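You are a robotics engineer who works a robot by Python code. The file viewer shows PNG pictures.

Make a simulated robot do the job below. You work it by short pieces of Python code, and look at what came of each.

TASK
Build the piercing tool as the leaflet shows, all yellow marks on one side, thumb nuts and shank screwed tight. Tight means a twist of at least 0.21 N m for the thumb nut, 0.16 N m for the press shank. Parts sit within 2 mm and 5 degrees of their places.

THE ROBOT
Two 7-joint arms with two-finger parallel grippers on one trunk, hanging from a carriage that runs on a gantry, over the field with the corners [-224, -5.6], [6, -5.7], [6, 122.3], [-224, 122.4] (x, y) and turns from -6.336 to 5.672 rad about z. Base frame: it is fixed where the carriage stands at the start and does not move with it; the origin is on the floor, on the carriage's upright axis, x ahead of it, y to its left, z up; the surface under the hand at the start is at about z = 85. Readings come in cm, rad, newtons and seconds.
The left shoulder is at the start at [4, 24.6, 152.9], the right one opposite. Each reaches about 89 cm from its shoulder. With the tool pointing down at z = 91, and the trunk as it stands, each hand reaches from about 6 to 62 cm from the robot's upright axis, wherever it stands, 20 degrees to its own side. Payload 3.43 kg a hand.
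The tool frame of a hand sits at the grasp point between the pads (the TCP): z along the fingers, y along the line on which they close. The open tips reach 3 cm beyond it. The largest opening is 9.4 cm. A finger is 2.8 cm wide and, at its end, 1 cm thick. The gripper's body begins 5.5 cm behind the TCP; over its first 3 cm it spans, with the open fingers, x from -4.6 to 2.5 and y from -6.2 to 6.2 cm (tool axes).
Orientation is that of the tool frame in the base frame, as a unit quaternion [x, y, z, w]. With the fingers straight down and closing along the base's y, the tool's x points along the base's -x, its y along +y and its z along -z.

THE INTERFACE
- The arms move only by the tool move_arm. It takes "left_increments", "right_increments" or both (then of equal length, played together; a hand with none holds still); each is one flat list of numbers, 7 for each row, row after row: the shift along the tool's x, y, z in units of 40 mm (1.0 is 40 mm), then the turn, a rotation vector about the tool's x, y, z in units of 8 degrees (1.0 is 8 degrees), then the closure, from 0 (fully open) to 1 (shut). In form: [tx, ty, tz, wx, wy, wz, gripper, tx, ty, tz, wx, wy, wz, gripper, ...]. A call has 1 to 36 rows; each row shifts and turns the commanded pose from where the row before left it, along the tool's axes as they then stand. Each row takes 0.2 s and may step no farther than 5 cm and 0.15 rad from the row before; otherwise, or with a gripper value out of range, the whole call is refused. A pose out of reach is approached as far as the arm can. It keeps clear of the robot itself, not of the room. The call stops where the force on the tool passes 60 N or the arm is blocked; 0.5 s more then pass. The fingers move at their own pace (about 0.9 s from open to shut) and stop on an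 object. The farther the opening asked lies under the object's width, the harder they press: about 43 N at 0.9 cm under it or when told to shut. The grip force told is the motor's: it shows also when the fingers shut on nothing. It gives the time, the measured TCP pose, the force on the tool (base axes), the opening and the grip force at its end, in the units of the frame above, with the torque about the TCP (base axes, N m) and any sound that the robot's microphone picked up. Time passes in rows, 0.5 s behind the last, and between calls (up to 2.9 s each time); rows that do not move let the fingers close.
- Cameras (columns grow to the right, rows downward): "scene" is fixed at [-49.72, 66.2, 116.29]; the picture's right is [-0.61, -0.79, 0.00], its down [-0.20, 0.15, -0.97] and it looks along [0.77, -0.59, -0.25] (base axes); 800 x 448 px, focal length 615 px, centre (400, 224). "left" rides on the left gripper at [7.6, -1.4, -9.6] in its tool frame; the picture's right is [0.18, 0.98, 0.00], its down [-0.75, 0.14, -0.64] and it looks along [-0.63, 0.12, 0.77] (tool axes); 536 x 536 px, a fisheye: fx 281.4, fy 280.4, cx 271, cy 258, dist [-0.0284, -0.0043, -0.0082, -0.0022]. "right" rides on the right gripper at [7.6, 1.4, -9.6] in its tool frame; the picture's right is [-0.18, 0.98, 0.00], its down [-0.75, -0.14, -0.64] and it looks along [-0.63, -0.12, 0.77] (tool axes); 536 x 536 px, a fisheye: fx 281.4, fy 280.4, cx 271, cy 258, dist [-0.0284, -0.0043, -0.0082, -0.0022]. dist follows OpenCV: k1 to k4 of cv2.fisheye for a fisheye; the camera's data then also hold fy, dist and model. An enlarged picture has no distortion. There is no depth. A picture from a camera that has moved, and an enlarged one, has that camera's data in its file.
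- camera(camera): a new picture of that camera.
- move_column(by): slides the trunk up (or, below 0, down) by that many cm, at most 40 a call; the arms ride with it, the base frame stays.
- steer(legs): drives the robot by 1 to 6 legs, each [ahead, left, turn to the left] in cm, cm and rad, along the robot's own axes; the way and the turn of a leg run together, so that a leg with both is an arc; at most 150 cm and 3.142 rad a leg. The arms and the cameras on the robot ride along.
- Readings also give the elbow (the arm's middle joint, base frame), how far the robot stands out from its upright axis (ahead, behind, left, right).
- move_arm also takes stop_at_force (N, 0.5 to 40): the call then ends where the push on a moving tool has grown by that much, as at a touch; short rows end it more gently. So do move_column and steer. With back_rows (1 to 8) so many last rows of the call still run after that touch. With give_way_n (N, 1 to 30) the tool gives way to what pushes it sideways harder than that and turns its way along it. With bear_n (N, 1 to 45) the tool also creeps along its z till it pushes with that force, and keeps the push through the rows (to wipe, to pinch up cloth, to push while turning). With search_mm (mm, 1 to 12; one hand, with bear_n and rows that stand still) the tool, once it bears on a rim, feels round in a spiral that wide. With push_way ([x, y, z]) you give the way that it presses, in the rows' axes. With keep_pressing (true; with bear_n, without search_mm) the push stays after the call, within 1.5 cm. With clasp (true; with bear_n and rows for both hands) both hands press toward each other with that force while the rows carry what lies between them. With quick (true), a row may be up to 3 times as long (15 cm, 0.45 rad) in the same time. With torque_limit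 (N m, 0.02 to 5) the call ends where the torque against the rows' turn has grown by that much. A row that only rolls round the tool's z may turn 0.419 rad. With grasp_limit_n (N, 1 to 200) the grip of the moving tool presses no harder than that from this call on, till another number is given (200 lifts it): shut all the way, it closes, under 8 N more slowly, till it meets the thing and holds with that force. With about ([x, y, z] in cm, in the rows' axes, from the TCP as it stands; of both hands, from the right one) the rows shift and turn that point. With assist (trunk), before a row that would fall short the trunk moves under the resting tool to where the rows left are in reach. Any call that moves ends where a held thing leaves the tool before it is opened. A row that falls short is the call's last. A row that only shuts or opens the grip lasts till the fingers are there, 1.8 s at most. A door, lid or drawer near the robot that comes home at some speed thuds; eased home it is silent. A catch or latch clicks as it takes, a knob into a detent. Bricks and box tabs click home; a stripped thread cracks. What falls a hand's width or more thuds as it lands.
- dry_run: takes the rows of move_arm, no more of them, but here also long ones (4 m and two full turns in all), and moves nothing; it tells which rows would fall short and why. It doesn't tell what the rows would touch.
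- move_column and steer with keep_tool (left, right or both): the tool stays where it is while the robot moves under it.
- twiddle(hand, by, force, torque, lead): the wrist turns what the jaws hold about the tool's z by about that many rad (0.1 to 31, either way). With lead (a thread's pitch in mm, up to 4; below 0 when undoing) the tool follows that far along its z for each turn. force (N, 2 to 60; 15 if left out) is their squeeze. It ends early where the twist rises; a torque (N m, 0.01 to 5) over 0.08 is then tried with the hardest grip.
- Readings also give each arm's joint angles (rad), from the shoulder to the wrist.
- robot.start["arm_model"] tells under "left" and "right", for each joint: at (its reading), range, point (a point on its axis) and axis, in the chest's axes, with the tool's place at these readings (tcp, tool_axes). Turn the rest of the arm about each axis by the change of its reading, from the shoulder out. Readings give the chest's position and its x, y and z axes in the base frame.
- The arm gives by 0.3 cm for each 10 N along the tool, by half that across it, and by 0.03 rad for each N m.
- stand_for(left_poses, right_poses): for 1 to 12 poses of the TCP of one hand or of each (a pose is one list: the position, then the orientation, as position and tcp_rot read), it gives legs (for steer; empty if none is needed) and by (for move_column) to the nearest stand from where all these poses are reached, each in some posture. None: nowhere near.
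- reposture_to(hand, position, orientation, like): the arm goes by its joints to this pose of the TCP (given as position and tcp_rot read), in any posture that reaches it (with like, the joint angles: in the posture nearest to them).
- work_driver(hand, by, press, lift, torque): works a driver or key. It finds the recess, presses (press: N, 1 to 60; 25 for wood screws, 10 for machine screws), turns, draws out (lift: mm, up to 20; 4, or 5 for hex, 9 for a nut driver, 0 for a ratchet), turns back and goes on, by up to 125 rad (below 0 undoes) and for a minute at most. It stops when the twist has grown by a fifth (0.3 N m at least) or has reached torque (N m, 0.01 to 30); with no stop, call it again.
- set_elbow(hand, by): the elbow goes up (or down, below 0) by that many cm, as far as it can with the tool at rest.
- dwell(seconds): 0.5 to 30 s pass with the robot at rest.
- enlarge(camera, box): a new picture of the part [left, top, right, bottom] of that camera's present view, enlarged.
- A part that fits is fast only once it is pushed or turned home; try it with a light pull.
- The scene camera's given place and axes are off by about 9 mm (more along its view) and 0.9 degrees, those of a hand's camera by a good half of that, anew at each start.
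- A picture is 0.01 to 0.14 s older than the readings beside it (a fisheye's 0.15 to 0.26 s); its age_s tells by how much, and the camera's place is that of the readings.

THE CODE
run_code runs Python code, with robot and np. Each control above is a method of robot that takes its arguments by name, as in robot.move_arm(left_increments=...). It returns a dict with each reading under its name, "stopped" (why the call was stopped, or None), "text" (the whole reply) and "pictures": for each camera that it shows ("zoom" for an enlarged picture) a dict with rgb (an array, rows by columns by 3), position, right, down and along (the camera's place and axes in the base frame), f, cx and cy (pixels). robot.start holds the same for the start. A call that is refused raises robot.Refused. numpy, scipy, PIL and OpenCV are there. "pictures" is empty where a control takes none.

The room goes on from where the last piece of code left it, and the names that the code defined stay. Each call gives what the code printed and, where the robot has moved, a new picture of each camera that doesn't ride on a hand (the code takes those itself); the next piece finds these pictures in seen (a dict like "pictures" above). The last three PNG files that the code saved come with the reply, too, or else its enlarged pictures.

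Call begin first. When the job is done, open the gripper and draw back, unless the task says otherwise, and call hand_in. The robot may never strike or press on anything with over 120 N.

Request:
begin()

```text
The code runs in /workdir/runs/start0.
t: 0.0
left_position: [24.72, 20.27, 107.62]
left_tcp_rot: [-0.001, 1.0, -0.001, 0.001]
left_ft_force: [-0.4, 0.4, -0.4]
left_wrist_torque: [-0.02, -0.02, -0.01]
left_grip_width: 9.43
left_gripper_force: 0.2
left_joint angles: [-0.517, 0.161, -0.227, 2.318, 0.113, -1.782, 0.166]
left_elbow: [-10.03, 29.36, 122.22]
right_position: [52.6, -8.69, 112.01]
right_tcp_rot: [-0.001, 1.0, 0.0, 0.0]
right_ft_force: [0.5, -0.8, 0.4]
right_wrist_torque: [-0.02, 0.02, 0.01]
right_grip_width: 9.41
right_gripper_force: 0.0
right_joint angles: [1.332, 0.283, -1.635, 1.26, -1.375, -0.178, 2.539]
right_elbow: [36.45, -31.26, 144.69]
trunk travel left (down, up): [-68.2, 9.9]
robot x, y, heading: [0.09, -0.02, -0.0]
stands out: [59.9, 17.1, 35.6, 38.3]
chest position: [0.12, 0.07, 152.9]
chest axes: [[1.0, 0.0, 0.0], [0.0, 1.0, 0.0], [0.0, 0.0, 1.0]]
at 0 s; pictures: scene
```

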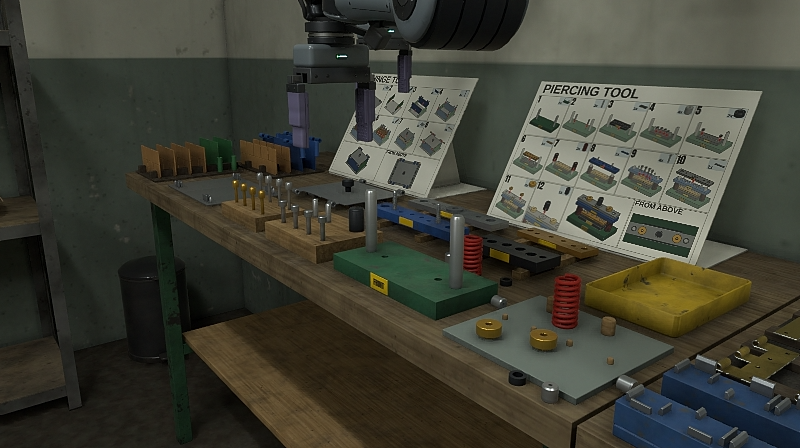

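```python
from PIL import Image
import json
print({k:(v if k not in('pictures','arm_model') else None) for k,v in robot.start.items()})
print(robot.start['arm_model'])
def save(p,name): Image.fromarray(np.asarray(p['rgb']).astype(np.uint8)).save(name)
r=robot.enlarge(camera='scene',box=[480,70,780,270]); save(r['pictures']['zoom'],'a.png'); print(r['pictures']['zoom']['rgb'].shape)
r=robot.camera(camera='left'); save(r['pictures']['left'],'b.png'); print({k:v for k,v in r['pictures']['left'].items() if k!='rgb'})
r=robot.camera(camera='right'); save(r['pictures']['right'],'c.png')
```

```text
{'stopped': None, 'text': 't: 0.0\nleft_position: [24.72, 20.27, 107.62]\nleft_tcp_rot: [-0.001, 1.0, -0.001, 0.001]\nleft_ft_force: [-0.4, 0.4, -0.4]\nleft_wrist_torque: [-0.02, -0.02, -0.01]\nleft_grip_width: 9.43\nleft_gripper_force: 0.2\nleft_joint angles: [-0.517, 0.161, -0.227, 2.318, 0.113, -1.782, 0.166]\nleft_elbow: [-10.03, 29.36, 122.22]\nright_position: [52.6, -8.69, 112.01]\nright_tcp_rot: [-0.001, 1.0, 0.0, 0.0]\nright_ft_force: [0.5, -0.8, 0.4]\nright_wrist_torque: [-0.02, 0.02, 0.01]\nright_grip_width: 9.41\nright_gripper_force: 0.0\nright_joint angles: [1.332, 0.283, -1.635, 1.26, -1.375, -0.178, 2.539]\nright_elbow: [36.45, -31.26, 144.69]\ntrunk travel left (down, up): [-68.2, 9.9]\nrobot x, y, heading: [0.09, -0.02, -0.0]\nstands out: [59.9, 17.1, 35.6, 38.3]\nchest position: [0.12, 0.07, 152.9]\nchest axes: [[1.0, 0.0, 0.0], [0.0, 1.0, 0.0], [0.0, 0.0, 1.0]]', 't': 0.0, 'left_position': [24.72, 20.27, 107.62], 'left_tcp_rot': [-0.001, 1.0, -0.001, 0.001], 'left_ft_force': [-0.4, 0.4, -0.4], 'left_wrist_torque': [-0.02, -0.02, -0.01], 'left_grip_width': 9.43, 'left_gripper_force': 0.2, 'left_joint angles': [-0.517, 0.161, -0.227, 2.318, 0.113, -1.782, 0.166], 'left_elbow':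 [-10.03, 29.36, 122.22], 'right_position': [52.6, -8.69, 112.01], 'right_tcp_rot': [-0.001, 1.0, 0.0, 0.0], 'right_ft_force': [0.5, -0.8, 0.4], 'right_wrist_torque': [-0.02, 0.02, 0.01], 'right_grip_width': 9.41, 'right_gripper_force': 0.0, 'right_joint angles': [1.332, 0.283, -1.635, 1.26, -1.375, -0.178, 2.539], 'right_elbow': [36.45, -31.26, 144.69], 'trunk travel left (down, up)': [-68.2, 9.9], 'robot x, y, heading': [0.09, -0.02, -0.0], 'stands out': [59.9, 17.1, 35.6, 38.3], 'chest position': [0.12, 0.07, 152.9], 'chest axes': [[1.0, 0.0, 0.0], [0.0, 1.0, 0.0], [0.0, 0.0, 1.0]], 'pictures': None, 'arm_model': None}
{'left': {'at': [-0.51697, 0.15987, -0.22689, 2.31832, 0.11345, -1.78111, 0.16493], 'range': [[-1.15192, 2.96706], [-0.40143, 2.56563], [-2.56563, 2.56563], [0.03491, 2.51327], [-1.46608, 1.46608], [-2.00713, 2.00713], [-3.00197, 3.00197]], 'point': [[4.0, 17.32, 0.0], [4.0, 24.62, 0.0], [-0.96, 26.24, -8.72], [-9.94, 29.32, -30.68], [17.31, 21.54, -27.86], [24.85, 20.28, -26.23], [24.85, 20.28, -31.73]], 'axis': [[0.0, -1.0, 0.0], [0.8693, 0.0, -0.4942], [0.4879, -0.1592, 0.8583], [-0.2723, -0.9619, -0.0237], [-0.206, 0.0343, 0.9779], [-0.1641, -0.9865, 0.0], [-0.0001, 0.0, 1.0]], 'slides': [False, False, False, False, False, False, False], 'tcp': [24.85, 20.28, -45.23], 'tool_axes': [[-1.0, -0.0002, -0.0001], [-0.0002, 1.0, 0.0], [0.0001, 0.0, -1.0]]}, 'right': {'at': [1.33238, 0.28309, -1.6345, 1.26083, -1.37584, -0.1775, 2.53858], 'range': [[-1.15192, 2.96706], [-0.40143, 2.56563], [-2.56563, 2.56563], [0.03491, 2.51327], [-1.46608, 1.46608], [-2.00713, 2.00713], [-3.00197, 3.00197]], 'point': [[4.0, -17.32, 0.0], [4.0, -24.62, 0.0], [13.48, -27.46, -2.3], [36.41, -31.08, -8.08], [53.89, -9.41, -14.04], [52.75, -8.63, -21.73], [52.75, -8.63, -27.23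]], 'axis': [[0.0, -1.0, 0.0], [-0.2362, 0.0, -0.9717], [0.933, -0.2793, -0.2268], [0.2531, 0.0612, 0.9655], [0.8106, -0.5582, -0.1771], [0.5672, 0.8236, -0.0003], [-0.0005, 0.0, -1.0]], 'slides': [False, False, False, False, False, False, False], 'tcp': [52.74, -8.63, -40.73], 'tool_axes': [[-1.0, 0.0001, 0.0005], [0.0001, 1.0, 0.0], [-0.0005, 0.0, -1.0]]}}
(448, 800, 3)
{'position': array([ 17.24,  18.79, 117.43]), 'right': array([-0.186 ,  0.9826,  0.0014]), 'down': array([0.7535, 0.1417, 0.642 ]), 'along': array([ 0.6306,  0.1204, -0.7667]), 'f': 281.4, 'cx': 271.0, 'cy': 258.0, 'fy': 280.4, 'dist': array([-0.0284, -0.0043, -0.0082, -0.0022]), 'model': 'fisheye', 'age_s': 0.207}
at 0 s; pictures: a.png, b.png, c.png
```

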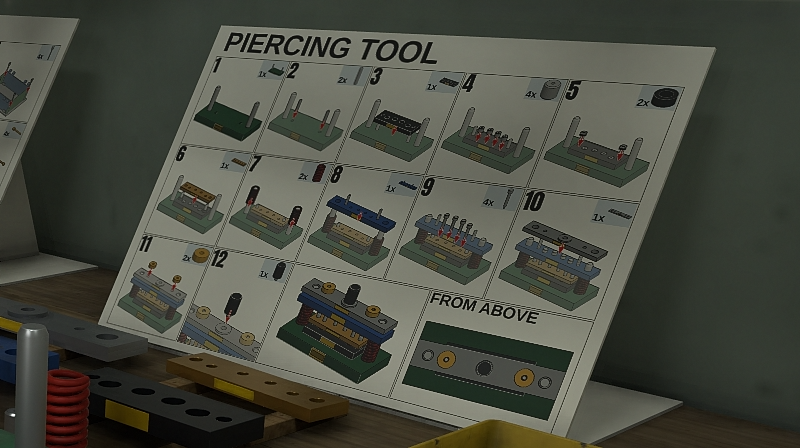

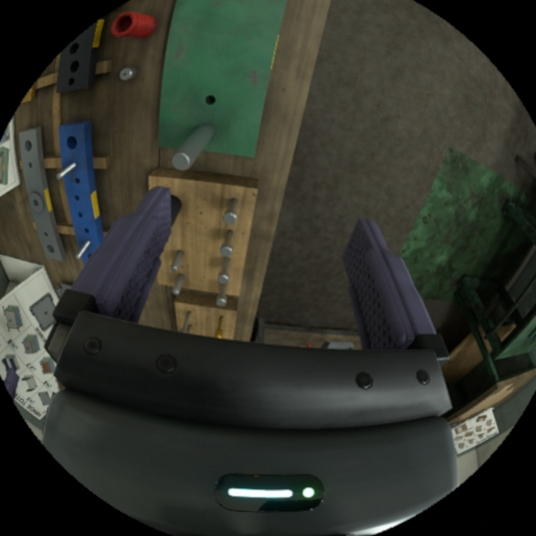

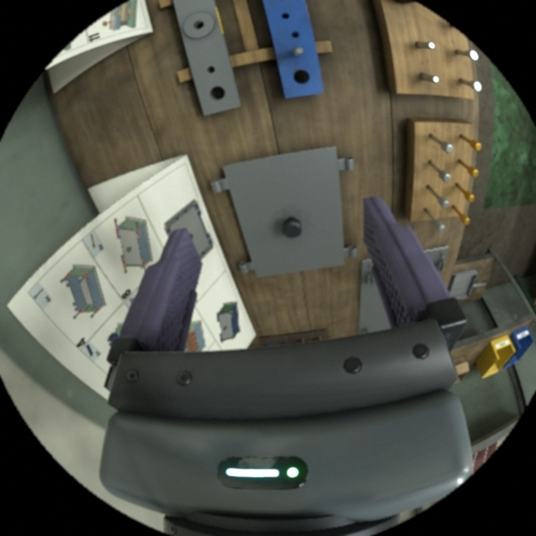

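```python
r=robot.enlarge(camera='scene',box=[525,85,658,160]); save(r['pictures']['zoom'],'a.png')
r=robot.enlarge(camera='scene',box=[620,90,753,165]); save(r['pictures']['zoom'],'b.png')
r=robot.enlarge(camera='scene',box=[500,125,633,200]); save(r['pictures']['zoom'],'c.png')
```

```text
at 0 s; pictures: a.png, b.png, c.png
```

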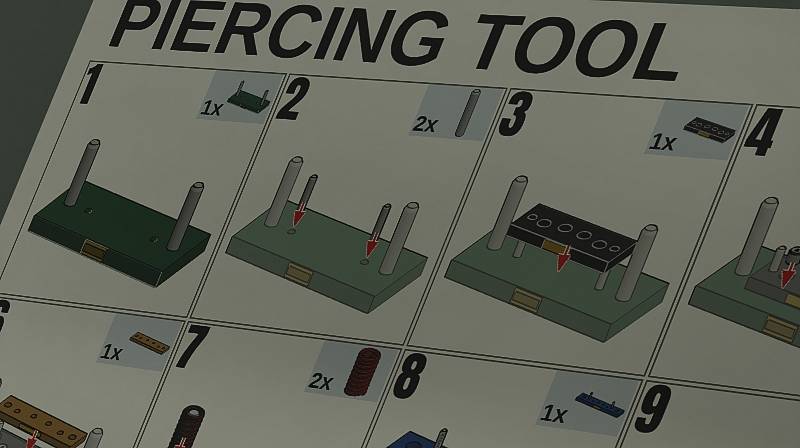

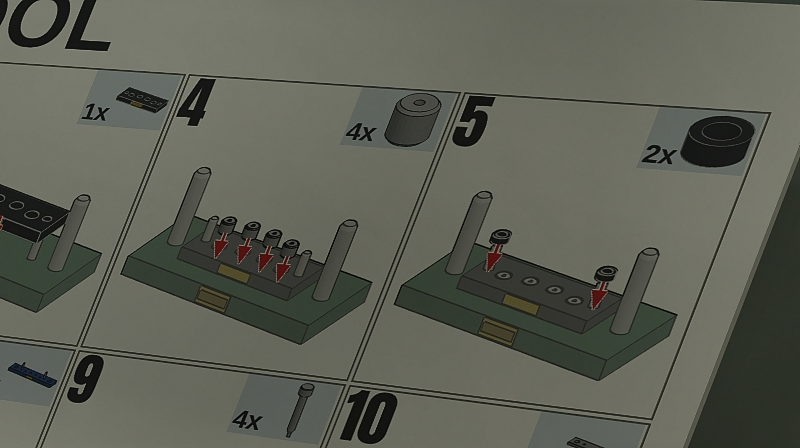

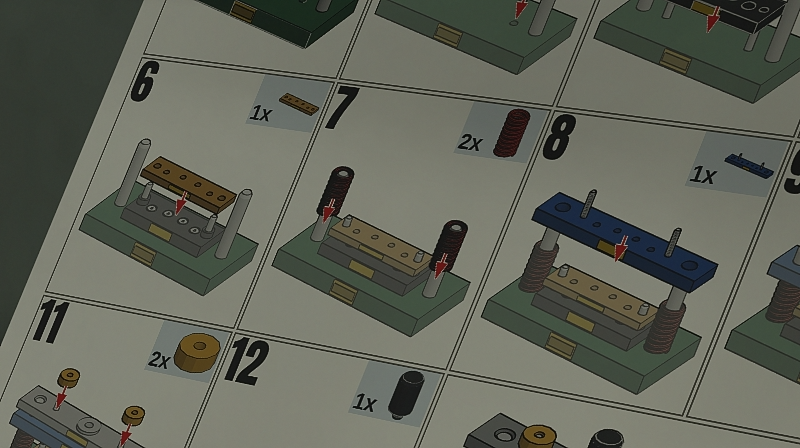

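```python
r=robot.enlarge(camera='scene',box=[605,140,738,215]); save(r['pictures']['zoom'],'a.png')
r=robot.enlarge(camera='scene',box=[490,165,623,240]); save(r['pictures']['zoom'],'b.png')
r=robot.enlarge(camera='scene',box=[590,185,723,260]); save(r['pictures']['zoom'],'c.png')
```

```text
at 0 s; pictures: a.png, b.png, c.png
```

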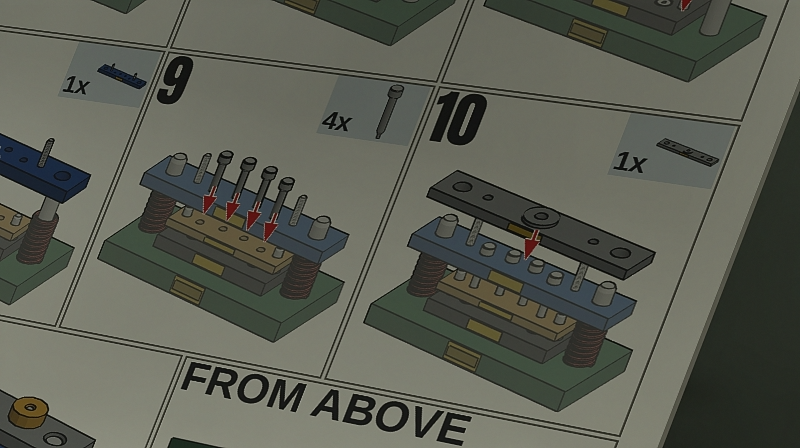

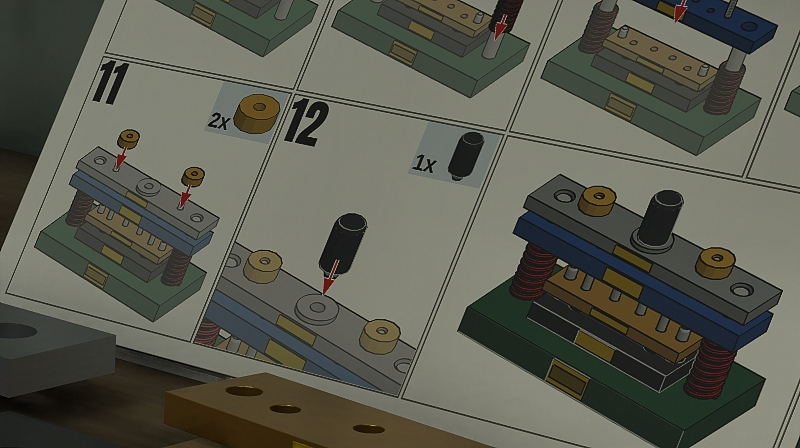

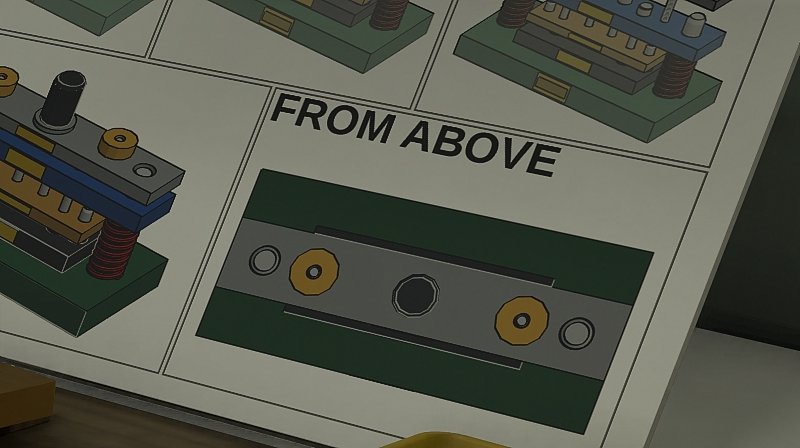

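```python
r=robot.enlarge(camera='scene',box=[200,150,420,273]); save(r['pictures']['zoom'],'a.png')
r=robot.enlarge(camera='scene',box=[330,170,610,327]); save(r['pictures']['zoom'],'b.png')
r=robot.enlarge(camera='scene',box=[420,250,720,418]); save(r['pictures']['zoom'],'c.png')
```

```text
at 0 s; pictures: a.png, b.png, c.png
```

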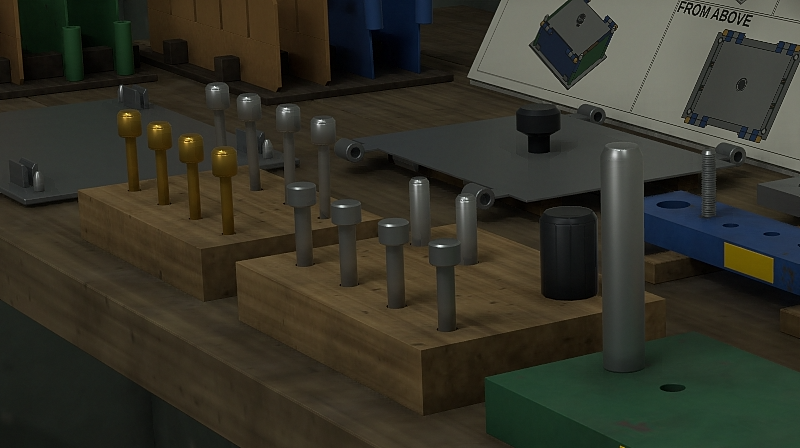

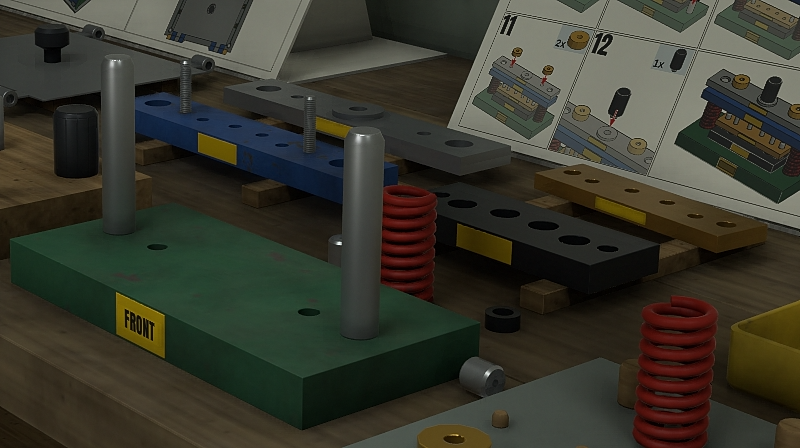

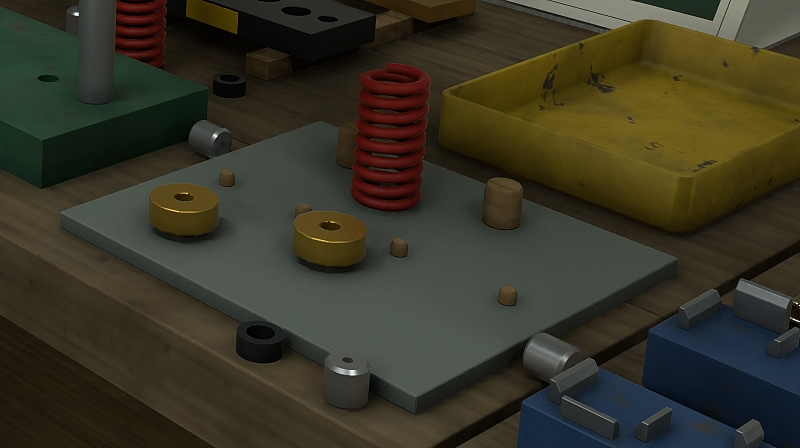

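```python
import cv2, time
from scipy.spatial.transform import Rotation as Rot
from scipy.optimize import least_squares
np.set_printoptions(precision=3,suppress=True,linewidth=150)
def axes(p): return np.array([p['right'],p['down'],p['along']],float)
def ray(p,u,v):
    x=(u-p['cx'])/p['f']; y=(v-p['cy'])/p.get('fy',p['f'])
    if p.get('model')=='fisheye':
        td=np.hypot(x,y); k=p['dist']; t=td
        for _ in range(20): t=td/(1+k[0]*t**2+k[1]*t**4+k[2]*t**6+k[3]*t**8)
        d=np.array([x/td*np.sin(t),y/td*np.sin(t),np.cos(t)]) if td>1e-9 else np.array([0,0,1.])
    else: d=np.array([x,y,1.])
    d=axes(p).T@d
    return d/np.linalg.norm(d)
def onz(p,u,v,z):
    d=ray(p,u,v); o=np.array(p['position'],float); return o+d*(z-o[2])/d[2]
def proj(p,X):
    X=np.asarray(X,float); c=(X-np.array(p['position']))@axes(p).T
    if p.get('model')=='fisheye':
        r=np.hypot(c[...,0],c[...,1]); t=np.arctan2(r,c[...,2]); k=p['dist']
        td=t*(1+k[0]*t**2+k[1]*t**4+k[2]*t**6+k[3]*t**8); s=td/np.maximum(r,1e-9)
    else: s=1/c[...,2]
    return np.stack([p['cx']+p['f']*c[...,0]*s,p['cy']+p.get('fy',p['f'])*c[...,1]*s],-1)
S=robot.camera(camera='scene')['pictures']['scene']
print({k:v for k,v in S.items() if k!='rgb'})
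for n,(u,v,z) in dict(shoe_fl=(334,268,85),shoe_fr=(436,319,85),shoe_br=(498,300,85),mat_a=(444,335,85),mat_b=(575,405,85),mat_c=(674,354,85),btn1=(550,400,85),btn2=(626,388,85),btn3=(499,305,85),ring=(517,383,85),ring2=(506,285,85),block=(316,263,85),leaf_l=(486,214,85),leaf_r=(694,268,85),benchc=(130,178,85),edge=(570,425,85),tray=(675,337,85)).items():
    print(n,onz(S,u,v,z))
r=robot.enlarge(camera='scene',box=[500,345,660,425]); save(r['pictures']['zoom'],'a.png'); print({k:v for k,v in r['pictures']['zoom'].items() if k!='rgb'})
r=robot.enlarge(camera='scene',box=[430,250,563,325]); save(r['pictures']['zoom'],'b.png')
r=robot.enlarge(camera='scene',box=[640,85,720,130]); save(r['pictures']['zoom'],'c.png')
```

```text
{'position': array([-49.72,  66.2 , 116.29]), 'right': array([-0.609, -0.793,  0.   ]), 'down': array([-0.201,  0.154, -0.967]), 'along': array([ 0.767, -0.589, -0.254]), 'f': 615.4, 'cx': 400.0, 'cy': 224.0, 'age_s': 0.051}
shoe_fl [29.619 18.438 85.   ]
shoe_fr [ 4.705 18.722 85.   ]
shoe_br [ 4.439  7.817 85.   ]
mat_a [ 0.547 21.051 85.   ]
mat_b [-18.597  21.483  85.   ]
mat_c [-18.7    4.06  85.  ]
btn1 [-16.58   22.648  85.   ]
btn2 [-19.717  14.862  85.   ]
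btn3 [ 3.106  9.019 85.   ]
ring [-12.448  22.716  85.   ]
ring2 [ 7.824  2.618 85.   ]
block [33.531 19.427 85.   ]
leaf_l [ 40.475 -26.162  85.   ]
leaf_r [ -4.901 -26.557  85.   ]
benchc [131.431  22.665  85.   ]
edge [-20.402  24.581  85.   ]
tray [-16.447  -0.194  85.   ]
{'position': array([-49.72,  66.2 , 116.29]), 'right': array([-0.609, -0.793,  0.   ]), 'down': array([-0.201,  0.154, -0.967]), 'along': array([ 0.767, -0.589, -0.254]), 'f': 3077.2, 'cx': -500.0, 'cy': -581.0, 'age_s': 0.051}
at 0 s; pictures: a.png, b.png, c.png
```

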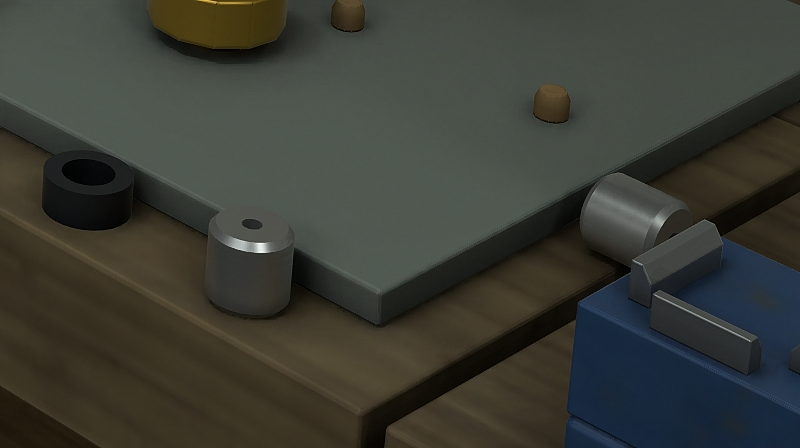

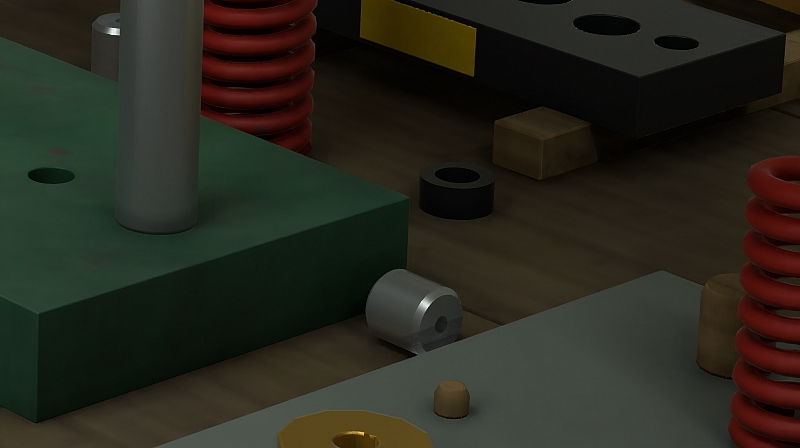

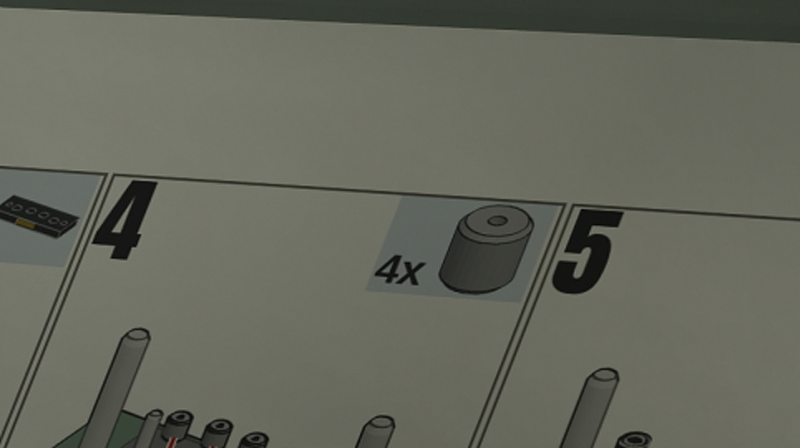

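```python
r=robot.steer(legs=[[0,52,0],[0,0,-1.5708]]); print(r['text'])
r=robot.camera(camera='left'); save(r['pictures']['left'],'b.png')
r=robot.camera(camera='right'); save(r['pictures']['right'],'c.png'); print(r.keys()); print(r['text'])
```

```text
t: 6.8
left_position: [19.76, 26.84, 107.56]
left_tcp_rot: [0.712, 0.703, 0.0, 0.0]
left_ft_force: [-0.1, -0.6, 0.0]
left_wrist_torque: [0.04, -0.01, -0.05]
left_grip_width: 9.43
left_gripper_force: 0.1
left_joint angles: [-0.517, 0.161, -0.227, 2.318, 0.113, -1.782, 0.166]
left_elbow: [29.27, 61.52, 122.44]
right_position: [-9.34, -0.63, 111.99]
right_tcp_rot: [0.711, 0.703, 0.0, 0.0]
right_ft_force: [-0.1, -0.3, 0.3]
right_wrist_torque: [0.01, -0.01, 0.0]
right_grip_width: 9.41
right_gripper_force: 0.1
right_joint angles: [1.332, 0.284, -1.634, 1.262, -1.375, -0.178, 2.538]
right_elbow: [-31.71, 16.08, 144.75]
trunk travel left (down, up): [-68.2, 9.9]
robot x, y, heading: [-0.31, 51.8, -1.581]
stands out: [59.9, 17.1, 35.6, 38.3]
chest position: [-0.05, 52.03, 152.79]
chest axes: [[-0.0122, -0.9999, 0.0], [0.9999, -0.0122, -0.0001], [0.0001, 0.0, 1.0]]
dict_keys(['stopped', 'text', 'taken', 'pictures'])
taken
at 7 s; pictures: scene, b.png, c.png
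```

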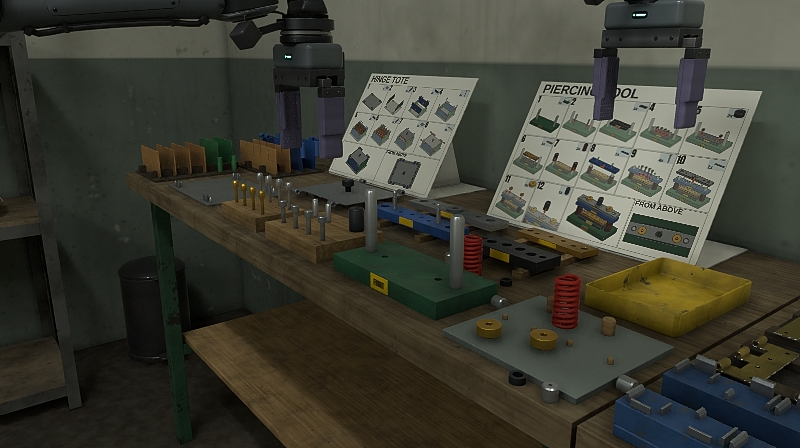

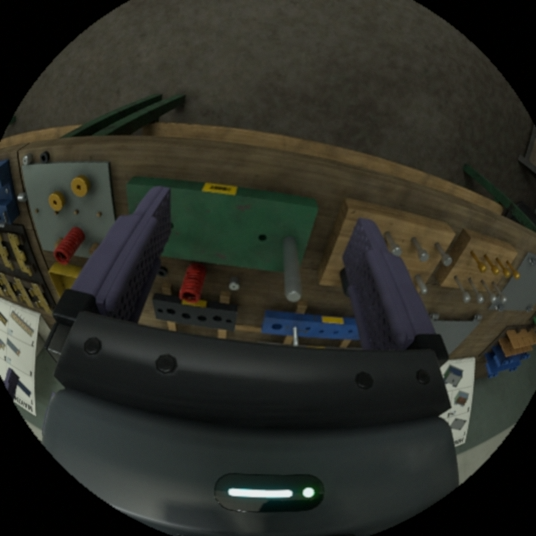

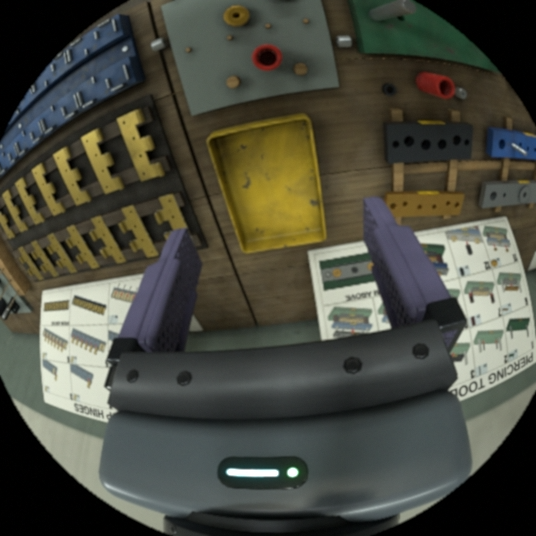

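```python
R0=np.diag([-1.,1,-1])
def Rz(a): return Rot.from_rotvec([0,0,a]).as_matrix()
def Rx(a): return Rot.from_rotvec([a,0,0]).as_matrix()
def Ry(a): return Rot.from_rotvec([0,a,0]).as_matrix()
def down(yawdeg): return Rz(np.radians(yawdeg))@R0
ST={}; GR={'left':0.0,'right':0.0}
def upd(r):
    for k,v in r.items():
        if k not in('pictures',): ST[k]=v
    return r
def pose(h): return np.array(ST[h+'_position'],float),Rot.from_quat(ST[h+'_tcp_rot']).as_matrix()
def rd(t=0.5): return upd(robot.dwell(seconds=t))
def mkrows(p0,Ra,p1,Rb,g,step=3.0,astep=0.12,n=None):
    rv=Rot.from_matrix(Ra.T@Rb).as_rotvec(); d=np.asarray(p1,float)-p0
    if n is None: n=int(max(1,np.ceil(np.linalg.norm(d)/step),np.ceil(np.linalg.norm(rv)/astep)))
    rows=[];R=Ra.copy()
    for i in range(n):
        rows.append(list(R.T@d/n/4.0)+list(rv/n/np.radians(8))+[g]); R=R@Rot.from_rotvec(rv/n).as_matrix()
    return rows
def play(h,rows,**kw):
    r=None
    for i in range(0,len(rows),36):
        r=upd(robot.move_arm(**{h+'_increments':[float(x) for row in rows[i:i+36] for x in row]},**kw))
        if r['stopped']: print('STOP:',r['stopped']); break
    return r
def show(h):
    p,R=pose(h); e=Rot.from_matrix(R@R0.T).as_euler('ZYX',degrees=True)
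    print(h,'p',p,'ypr',e,'F',ST[h+'_ft_force'],'T',ST[h+'_wrist_torque'],'w',ST[h+'_grip_width'],'gf',ST[h+'_gripper_force'],'j',ST[h+'_joint angles'])
def dry(h,p,R=None):
    p0,Ra=pose(h); R=Ra if R is None else R
    rows=mkrows(p0,Ra,p,R,GR[h])
    if len(rows)>36: rows=mkrows(p0,Ra,p,R,GR[h],n=36)
    return robot.dry_run(**{h+'_increments':[float(x) for row in rows for x in row]})['text']
def go(h,p=None,R=None,g=None,step=3.0,astep=0.12,**kw):
    p0,Ra=pose(h); R=Ra if R is None else R; p=p0 if p is None else p
    if g is not None: GR[h]=g
    return play(h,mkrows(p0,Ra,p,R,GR[h],step,astep),**kw)
rd()
print(dry('left',[17,16,106],down(-90)))
r=go('left',[17,16,106],down(-90)); print(r['text']); print(r['pictures'].keys()); show('left')
r=go('left',[17,16,106],down(-90)); show('left')
r=go('left',[17,16,106],down(-90)); show('left')
r=rd(); show('left')
r=robot.camera(camera='left'); save(r['pictures']['left'],'a.png');print({k:v for k,v in r['pictures']['left'].items() if k!='rgb'})
r=robot.enlarge(camera='left',box=[150,50,400,300]); save(r['pictures']['zoom'],'b.png'); print({k:v for k,v in r['pictures']['zoom'].items() if k!='rgb'},r['pictures']['zoom']['rgb'].shape)
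```

```text
every row is in reach
t: 8.6
left_position: [17.05, 16.16, 106.11]
left_tcp_rot: [0.709, 0.705, 0.001, -0.001]
left_ft_force: [0.5, 1.1, 0.4]
left_wrist_torque: [-0.01, 0.02, 0.03]
left_grip_width: 9.43
left_gripper_force: 0.1
left_joint angles: [-0.178, 0.049, -0.227, 2.012, 0.03, -1.833, 0.213]
left_elbow: [25.94, 50.84, 118.88]
right_position: [-9.38, -0.61, 112.01]
right_tcp_rot: [0.711, 0.703, 0.0, 0.0]
right_ft_force: [-0.3, -0.3, -0.3]
right_wrist_torque: [-0.01, -0.01, -0.01]
right_grip_width: 9.41
right_gripper_force: 0.1
right_joint angles: [1.333, 0.283, -1.634, 1.262, -1.377, -0.178, 2.539]
right_elbow: [-31.71, 16.08, 144.75]
left joints allow a turn about the tool's z of: [0.0, -3.316]
trunk travel left (down, up): [-68.2, 9.9]
robot x, y, heading: [-0.31, 51.8, -1.581]
stands out: [59.9, 9.4, 31.5, 38.3]
chest position: [-0.04, 52.04, 152.78]
chest axes: [[-0.0117, -0.9999, -0.0002], [0.9999, -0.0117, 0.0], [0.0, -0.0002, 1.0]]
dict_keys([])
left p [ 17.05  16.16 106.11] ypr [-90.324   0.162  -0.   ] F [0.5, 1.1, 0.4] T [-0.01, 0.02, 0.03] w 9.43 gf 0.1 j [-0.178, 0.049, -0.227, 2.012, 0.03, -1.833, 0.213]
left p [ 16.92  15.87 105.95] ypr [-90.324   0.081   0.081] F [0.0, -0.7, 0.0] T [0.0, -0.01, -0.02] w 9.43 gf 0.0 j [-0.175, 0.049, -0.229, 2.004, 0.03, -1.826, 0.213]
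left p [ 17.03  16.03 105.99] ypr [-89.675  -0.405  -0.244] F [0.3, 0.2, 0.7] T [0.01, 0.0, -0.03] w 9.43 gf 0.1 j [-0.183, 0.047, -0.223, 2.012, 0.033, -1.817, 0.213]
left p [ 17.02  16.05 105.99] ypr [-89.675  -0.405  -0.244] F [-0.1, 0.1, -0.7] T [0.02, 0.02, 0.0] w 9.43 gf 0.0 j [-0.183, 0.047, -0.223, 2.012, 0.033, -1.817, 0.213]
{'position': array([ 15.67,  23.72, 115.67]), 'right': array([ 0.982,  0.189, -0.007]), 'down': array([ 0.148, -0.75 ,  0.645]), 'along': array([ 0.117, -0.634, -0.764]), 'f': 281.4, 'cx': 271.0, 'cy': 258.0, 'fy': 280.4, 'dist': array([-0.028, -0.004, -0.008, -0.002]), 'model': 'fisheye', 'age_s': 0.196}
{'position': array([ 15.67,  23.72, 115.67]), 'right': array([ 0.982,  0.189, -0.007]), 'down': array([ 0.148, -0.75 ,  0.645]), 'along': array([ 0.117, -0.634, -0.764]), 'f': 421.0, 'cx': 257.0, 'cy': 459.0, 'age_s': 0.196} (536, 536, 3)
at 10 s; pictures: scene, a.png, b.png
```

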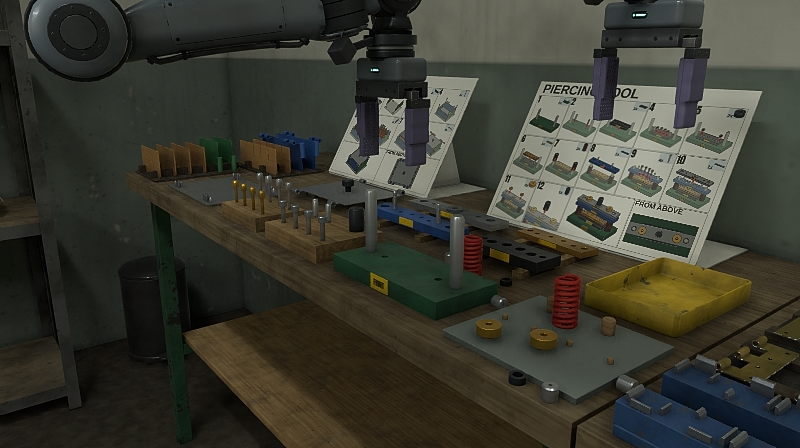

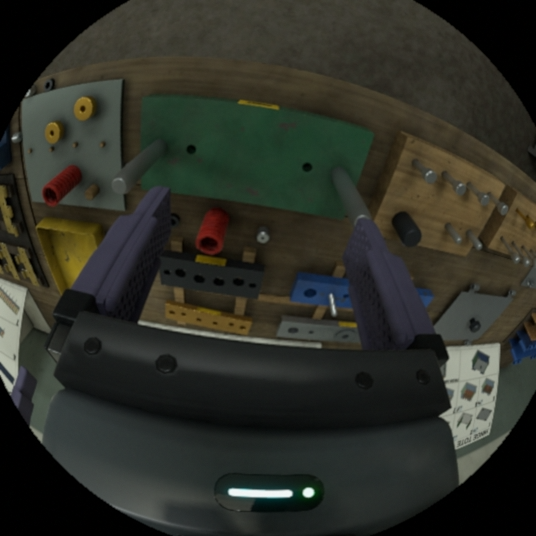

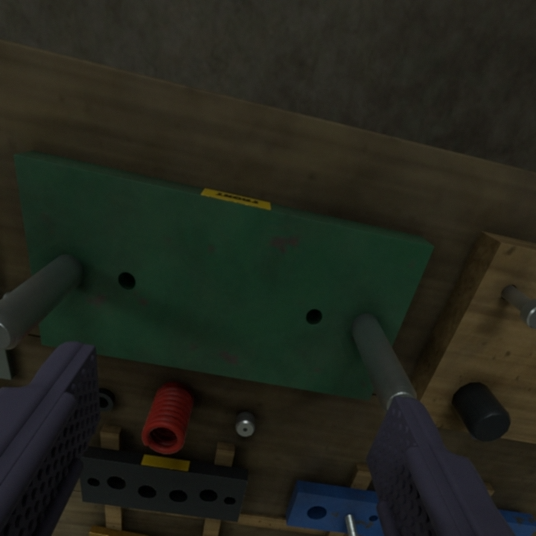

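```python
def rel(h,d=(0,0,0),w=(0,0,0),n=1,hold=0,**kw):
    p0,Ra=pose(h)
    rows=mkrows(p0,Ra,p0+np.asarray(d,float),Rot.from_rotvec(w).as_matrix()@Ra,GR[h],n=n)+[[0]*6+[GR[h]]]*hold
    return play(h,rows,**kw)
t0=time.time()
def s2(h):
    p,R=pose(h); return str(p)+' '+str(Rot.from_matrix(R@R0.T).as_euler('ZYX',degrees=True))
for ax in (0,1,2):
  for sgn in (1,-1):
    for i in range(5):
        d=np.zeros(3); d[ax]=0.05*sgn
        rel('left',d); print(ax,sgn,s2('left'),ST['left_joint angles'],ST['t'])
print(time.time()-t0)
```

```text
0 1 [ 17.27  16.1  105.95] [-89.675  -0.405  -0.244] [-0.185, 0.047, -0.218, 2.014, 0.033, -1.817, 0.208] 10.6
0 1 [ 17.16  16.11 106.  ] [-89.675  -0.405  -0.244] [-0.185, 0.047, -0.218, 2.016, 0.033, -1.82, 0.209] 11.1
0 1 [ 17.23  16.1  106.06] [-89.675  -0.405  -0.244] [-0.185, 0.045, -0.216, 2.016, 0.033, -1.82, 0.206] 11.9
0 1 [ 17.23  16.1  106.05] [-89.675  -0.405  -0.244] [-0.185, 0.045, -0.216, 2.016, 0.033, -1.82, 0.206] 12.2
0 1 [ 17.3   16.09 106.1 ] [-89.675  -0.405  -0.244] [-0.187, 0.045, -0.213, 2.018, 0.033, -1.819, 0.202] 13.0
0 -1 [ 17.3   16.08 106.1 ] [-89.675  -0.405  -0.244] [-0.187, 0.045, -0.213, 2.018, 0.033, -1.819, 0.202] 13.3
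0 -1 [ 17.17  15.98 106.14] [-89.675  -0.405  -0.244] [-0.185, 0.047, -0.218, 2.016, 0.033, -1.82, 0.208] 13.8
0 -1 [ 17.18  15.98 106.14] [-89.675  -0.405  -0.244] [-0.185, 0.047, -0.218, 2.016, 0.033, -1.82, 0.208] 14.1
0 -1 [ 17.2   16.14 106.04] [-89.675  -0.405  -0.244] [-0.185, 0.047, -0.22, 2.016, 0.033, -1.819, 0.209] 14.6
0 -1 [ 17.21  16.14 106.05] [-89.675  -0.405  -0.244] [-0.185, 0.047, -0.22, 2.016, 0.033, -1.819, 0.209] 14.9
1 1 [ 17.12  16.18 105.98] [-89.675  -0.405  -0.244] [-0.187, 0.047, -0.223, 2.016, 0.033, -1.817, 0.213] 15.3
1 1 [ 17.13  16.18 105.98] [-89.675  -0.405  -0.244] [-0.187, 0.049, -0.223, 2.016, 0.033, -1.817, 0.213] 15.6
1 1 [ 17.14  16.18 105.98] [-89.675  -0.405  -0.244] [-0.187, 0.049, -0.223, 2.016, 0.033, -1.817, 0.213] 15.9
1 1 [ 17.15  16.31 105.93] [-89.675  -0.405  -0.244] [-0.19, 0.049, -0.222, 2.018, 0.033, -1.815, 0.211] 16.3
1 1 [ 17.21  16.26 105.98] [-89.675  -0.405  -0.244] [-0.19, 0.049, -0.223, 2.019, 0.033, -1.819, 0.213] 17.0
1 -1 [ 17.21  16.25 105.98] [-89.675  -0.405  -0.244] [-0.19, 0.049, -0.223, 2.019, 0.033, -1.817, 0.213] 17.2
1 -1 [ 17.07  16.15 106.01] [-89.675  -0.405  -0.244] [-0.188, 0.047, -0.222, 2.018, 0.033, -1.819, 0.211] 17.9
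1 -1 [ 17.06  16.15 106.01] [-89.675  -0.405  -0.244] [-0.188, 0.049, -0.222, 2.018, 0.033, -1.817, 0.211] 18.1
1 -1 [ 17.25  16.01 106.05] [-89.675  -0.405  -0.244] [-0.185, 0.047, -0.222, 2.014, 0.033, -1.819, 0.211] 18.7
1 -1 [ 17.25  16.03 106.04] [-89.675  -0.405  -0.244] [-0.185, 0.047, -0.222, 2.014, 0.033, -1.819, 0.211] 18.9
2 1 [ 17.16  16.   106.12] [-89.675  -0.405  -0.244] [-0.185, 0.047, -0.222, 2.016, 0.033, -1.82, 0.211] 19.4
2 1 [ 17.15  15.99 106.13] [-89.675  -0.405  -0.244] [-0.183, 0.047, -0.222, 2.016, 0.033, -1.82, 0.211] 19.7
2 1 [ 17.2   16.09 106.23] [-89.675  -0.405  -0.244] [-0.183, 0.047, -0.222, 2.019, 0.033, -1.824, 0.211] 20.2
2 1 [ 17.2   16.09 106.23] [-89.675  -0.405  -0.244] [-0.183, 0.047, -0.222, 2.019, 0.033, -1.824, 0.211] 20.5
2 1 [ 17.2   16.09 106.23] [-89.675  -0.405  -0.244] [-0.183, 0.047, -0.222, 2.019, 0.033, -1.824, 0.211] 20.8
2 -1 [ 17.2   16.09 106.23] [-89.675  -0.405  -0.244] [-0.183, 0.047, -0.222, 2.019, 0.033, -1.824, 0.211] 21.1
2 -1 [ 17.2   16.09 106.23] [-89.675  -0.405  -0.244] [-0.183, 0.047, -0.222, 2.019, 0.033, -1.824, 0.211] 21.4
2 -1 [ 17.12  16.07 106.19] [-89.675  -0.405  -0.244] [-0.183, 0.047, -0.222, 2.016, 0.033, -1.82, 0.211] 21.8
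2 -1 [ 17.13  16.08 106.19] [-89.675  -0.405  -0.244] [-0.183, 0.047, -0.222, 2.016, 0.033, -1.82, 0.211] 22.1
2 -1 [ 17.14  16.09 105.93] [-89.675  -0.405  -0.244] [-0.185, 0.047, -0.222, 2.014, 0.033, -1.817, 0.211] 22.6
7.914506673812866
at 23 s; pictures: scene
```

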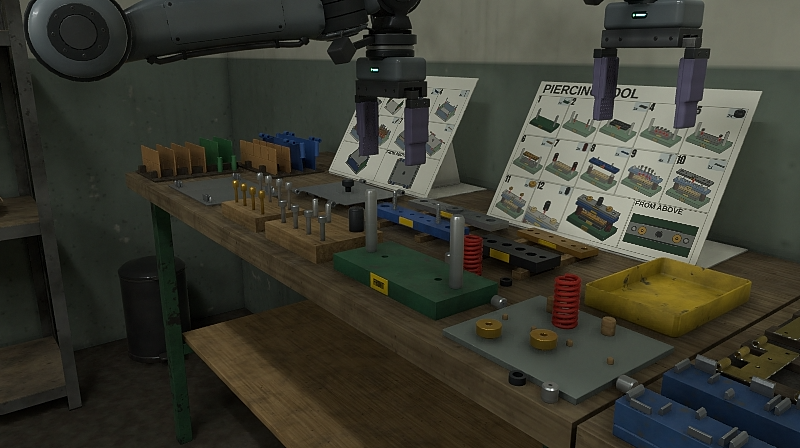

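```python
CMD={}
def sync(h): CMD[h]=pose(h)
sync('left'); sync('right')
LOG=[]
def apply(h,rows):
    p,R=CMD[h]; p=p.copy(); R=R.copy()
    for row in rows:
        p=p+R@np.array(row[:3])*4; R=R@Rot.from_rotvec(np.array(row[3:6])*np.radians(8)).as_matrix()
    CMD[h]=(p,R)
def play(h,rows,**kw):
    r=None
    for i in range(0,len(rows),36):
        ch=rows[i:i+36]
        r=upd(robot.move_arm(**{h+'_increments':[float(x) for row in ch for x in row]},**kw))
        if r['stopped']:
            print('STOP:',r['stopped']); sync(h); break
        apply(h,ch)
        pm,Rm=pose(h); LOG.append((h,pm-CMD[h][0],Rot.from_matrix(Rm@CMD[h][1].T).as_rotvec()))
        if np.linalg.norm(pm-CMD[h][0])>0.5: print('OFF by',pm-CMD[h][0], [l for l in r['text'].split('\n') if 'short' in l or 'reach' in l])
    return r
def go(h,p=None,R=None,g=None,step=3.0,astep=0.12,hold=0,**kw):
    p0,Ra=CMD[h]; R=Ra if R is None else R; p=p0 if p is None else p
    if g is not None: GR[h]=g
    return play(h,mkrows(p0,Ra,p,R,GR[h],step,astep)+[[0]*6+[GR[h]]]*hold,**kw)
def rel(h,d=(0,0,0),w=(0,0,0),**kw):
    p0,Ra=CMD[h]
    return go(h,p0+np.asarray(d,float),Rot.from_rotvec(w).as_matrix()@Ra,**kw)
def dry(h,p,R=None):
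    p0,Ra=CMD[h]; R=Ra if R is None else R
    rows=mkrows(p0,Ra,p,R,GR[h])
    if len(rows)>36: rows=mkrows(p0,Ra,p,R,GR[h],n=36)
    return robot.dry_run(**{h+'_increments':[float(x) for row in rows for x in row]})['text']
def zoom(cam,box):
    p=robot.enlarge(camera=cam,box=[int(b) for b in box])['pictures']['zoom']
    return p
CAL=[]
TILES=[(110,30,270,190),(270,30,430,190),(170,150,350,330)]
def calshot(h):
    rd(0.5)
    d=dict(h=h,cmd=(CMD[h][0].copy(),CMD[h][1].copy()),meas=pose(h),j=ST[h+'_joint angles'],chest=(ST['chest position'],ST['chest axes']),fish=robot.camera(camera=h)['pictures'][h],tiles=[zoom(h,b) for b in TILES])
    CAL.append(d); return d
t0=time.time()
for p,yaw,tilt in [((17,16,106),-90,(0,0)),((17,10,103),-90,(0,0)),((23,5,103),-90,(0,0)),((11,5,103),-90,(0,0)),((17,0,106),-90,(0,0)),((17,10,104),-135,(0,0)),((14,10,104),-180,(0,0)),((17,10,104),-90,(20,0))]:
    go('left',p,Rx(np.radians(tilt[0]))@Ry(np.radians(tilt[1]))@down(yaw)); d=calshot('left'); print(LOG[-1][1],np.degrees(LOG[-1][2]),ST['left_joint angles'],time.time()-t0)
for i,t in enumerate(CAL[1]['tiles']): save(t,'abc'[i]+'.png')
```

```text
[ 0.   -0.19 -0.05] [0.081 0.081 0.324] [-0.175, 0.051, -0.227, 2.009, 0.033, -1.829, 0.218] 5.218368053436279
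[0.01 0.04 0.11] [0.243 0.081 0.324] [-0.021, 0.009, -0.194, 1.766, 0.028, -1.747, 0.182] 9.557095050811768
[0.01 0.06 0.02] [0.162 0.162 0.324] [0.103, -0.002, -0.021, 1.627, -0.005, -1.731, 0.042] 13.759816646575928
[ 0.06 -0.05  0.06] [ 0.081 -0.243  0.243] [0.161, -0.042, -0.309, 1.548, 0.065, -1.716, 0.264] 18.103801250457764
[-0.08 -0.04  0.02] [0.243 0.081 0.324] [0.279, -0.037, -0.147, 1.485, 0.024, -1.768, 0.143] 22.44828200340271
OFF by [-0.01 -5.86  1.19] ["left hand out of reach, approached as far as the arm can: row 4 (row 4: the arm would meet the robot's body; short by 1.4 cm and 0.105 rad)"]
[-0.01 -5.86  1.19] [ 0.213  0.088 25.716] [0.185, -0.141, 0.087, 1.574, -0.712, -1.81, 0.316] 27.34600281715393
OFF by [ 2.99 -5.84  1.18] ["left hand out of reach, approached as far as the arm can: row 1 (row 1: the arm would meet the robot's body; short by 0.4 cm and 0.105 rad)"]
[ 2.99 -5.84  1.18] [ 0.244 -0.244 70.875] [0.185, -0.141, 0.087, 1.573, -0.712, -1.81, 0.316] 31.690491199493408
OFF by [ 0.88 -2.98  1.32] []
[ 0.88 -2.98  1.32] [ 0.104 -0.14  71.027] [0.136, -0.195, 0.113, 1.637, 0.333, -1.911, 0.853] 36.778640270233154
at 37 s; pictures: scene, a.png, b.png, c.png
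```

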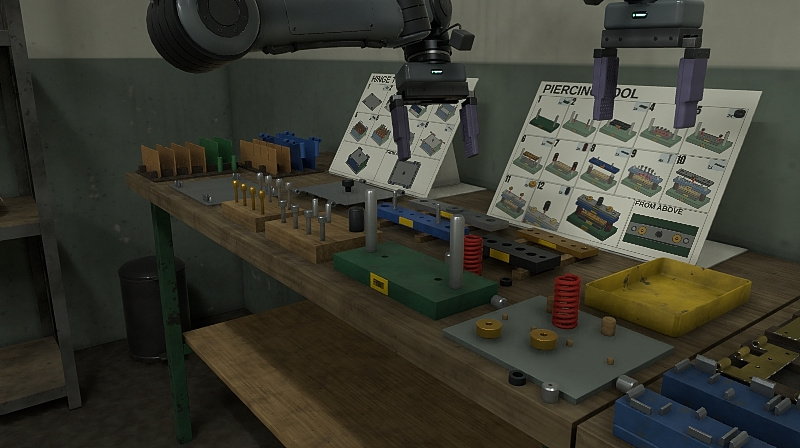

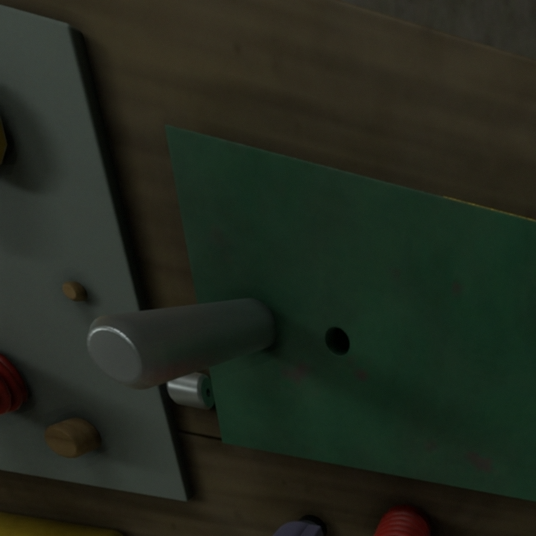

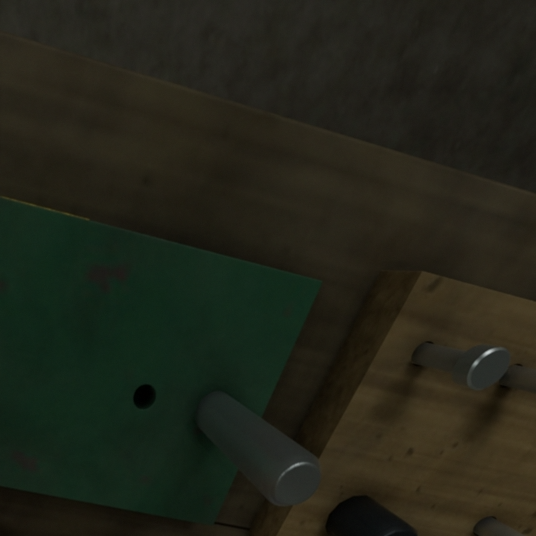

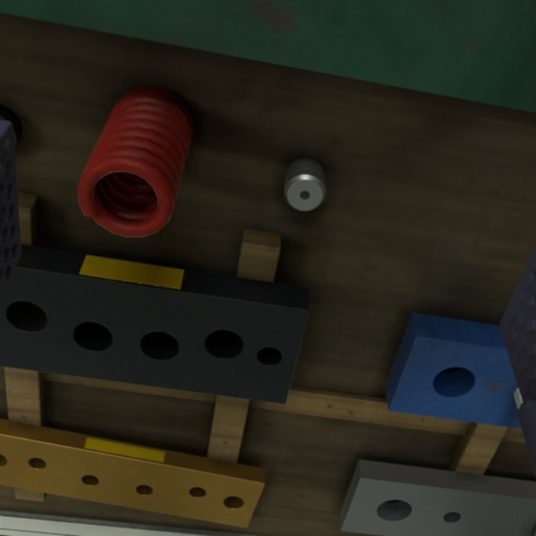

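```python
class Bad(Exception): pass
def flat(rows): return [float(x) for row in rows for x in row]
def play(h,rows,check=True,quiet=False,**kw):
    r=None
    for i in range(0,len(rows),36):
        ch=rows[i:i+36]
        if check and np.abs(np.array(ch)[:,:6]).sum()>0.15 and 'about' not in kw:
            t=robot.dry_run(**{h+'_increments':flat(ch)})['text']
            if not t.startswith('every row is in reach'): raise Bad('dry: '+t)
        r=upd(robot.move_arm(**{h+'_increments':flat(ch)},**kw))
        if r['stopped']:
            if not quiet: print('STOP:',r['stopped'])
            sync(h); break
        apply(h,ch)
        pm,Rm=pose(h); LOG.append((h,pm-CMD[h][0],Rot.from_matrix(Rm@CMD[h][1].T).as_rotvec()))
        if (np.linalg.norm(LOG[-1][1])>0.7 or np.linalg.norm(LOG[-1][2])>0.04) and not any(k in kw for k in('bear_n','give_way_n')):
            sync(h); raise Bad('OFF by %s %s %s'%(LOG[-1][1],LOG[-1][2],r['text']))
    return r
def column(by):
    r=upd(robot.move_column(by=by))
    for h in CMD: CMD[h]=(CMD[h][0]+[0,0,by],CMD[h][1])
    return r
rd(); sync('left'); show('left')
r=column(7); print(r['text'])
print(dry('left',(17,8,106),down(-90)))
r=go('left',(17,8,106),down(-90)); print(r['text'])
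for y in (-135,-180,-45,0): print(y,dry('left',(17,8,104),down(y)))
```

```text
left p [ 17.99   7.   105.31] ypr [-19.123  19.793   0.291] F [-0.1, -0.7, 0.1] T [-0.03, -0.01, -0.01] w 9.43 gf 0.1 j [0.136, -0.195, 0.113, 1.637, 0.333, -1.911, 0.853]
t: 38.6
left_position: [18.02, 7.12, 112.2]
left_tcp_rot: [0.164, 0.971, 0.031, -0.169]
left_ft_force: [-0.7, 0.0, 0.2]
left_wrist_torque: [0.0, 0.01, 0.0]
left_grip_width: 9.43
left_gripper_force: 0.0
left_joint angles: [0.136, -0.194, 0.112, 1.635, 0.339, -1.911, 0.846]
left_elbow: [18.25, 40.49, 127.18]
right_position: [-9.34, -0.64, 119.04]
right_tcp_rot: [0.711, 0.703, 0.001, -0.001]
right_ft_force: [0.7, -0.3, -0.1]
right_wrist_torque: [0.03, -0.02, 0.03]
right_grip_width: 9.41
right_gripper_force: 0.0
right_joint angles: [1.33, 0.283, -1.632, 1.258, -1.377, -0.18, 2.536]
right_elbow: [-31.9, 16.06, 151.75]
trunk travel left (down, up): [-75.2, 2.9]
robot x, y, heading: [-0.31, 51.8, -1.581]
stands out: [60.0, 9.4, 31.3, 38.3]
chest position: [-0.09, 52.15, 159.84]
chest axes: [[-0.0117, -0.9999, -0.0001], [0.9999, -0.0117, 0.0], [0.0, -0.0001, 1.0]]
every row is in reach
t: 41.2
left_position: [16.97, 8.13, 105.97]
left_tcp_rot: [0.708, 0.706, -0.002, -0.002]
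left_ft_force: [-0.6, 1.4, -0.1]
left_wrist_torque: [-0.01, 0.01, 0.01]
left_grip_width: 9.43
left_gripper_force: 0.1
left_joint angles: [0.03, -0.016, -0.138, 1.592, -0.131, -1.625, 0.279]
left_elbow: [23.57, 43.56, 126.01]
right_position: [-9.35, -0.65, 119.09]
right_tcp_rot: [0.711, 0.703, 0.0, 0.0]
right_ft_force: [0.2, -0.1, 0.6]
right_wrist_torque: [0.01, 0.02, -0.01]
right_grip_width: 9.41
right_gripper_force: 0.0
right_joint angles: [1.33, 0.284, -1.632, 1.26, -1.377, -0.18, 2.536]
right_elbow: [-31.51, 16.16, 151.92]
left joints allow a turn about the tool's z of: [4.363, -4.014]
trunk travel left (down, up): [-75.2, 2.9]
robot x, y, heading: [-0.31, 51.8, -1.581]
stands out: [60.0, 9.4, 30.4, 38.3]
chest position: [-0.1, 52.15, 159.85]
chest axes: [[-0.0117, -0.9999, -0.0001], [0.9999, -0.0117, -0.0001], [0.0001, -0.0001, 1.0]]
-135 every row is in reach
-180 every row is in reach
-45 every row is in reach
0 every row is in reach
at 41 s; pictures: scene
```

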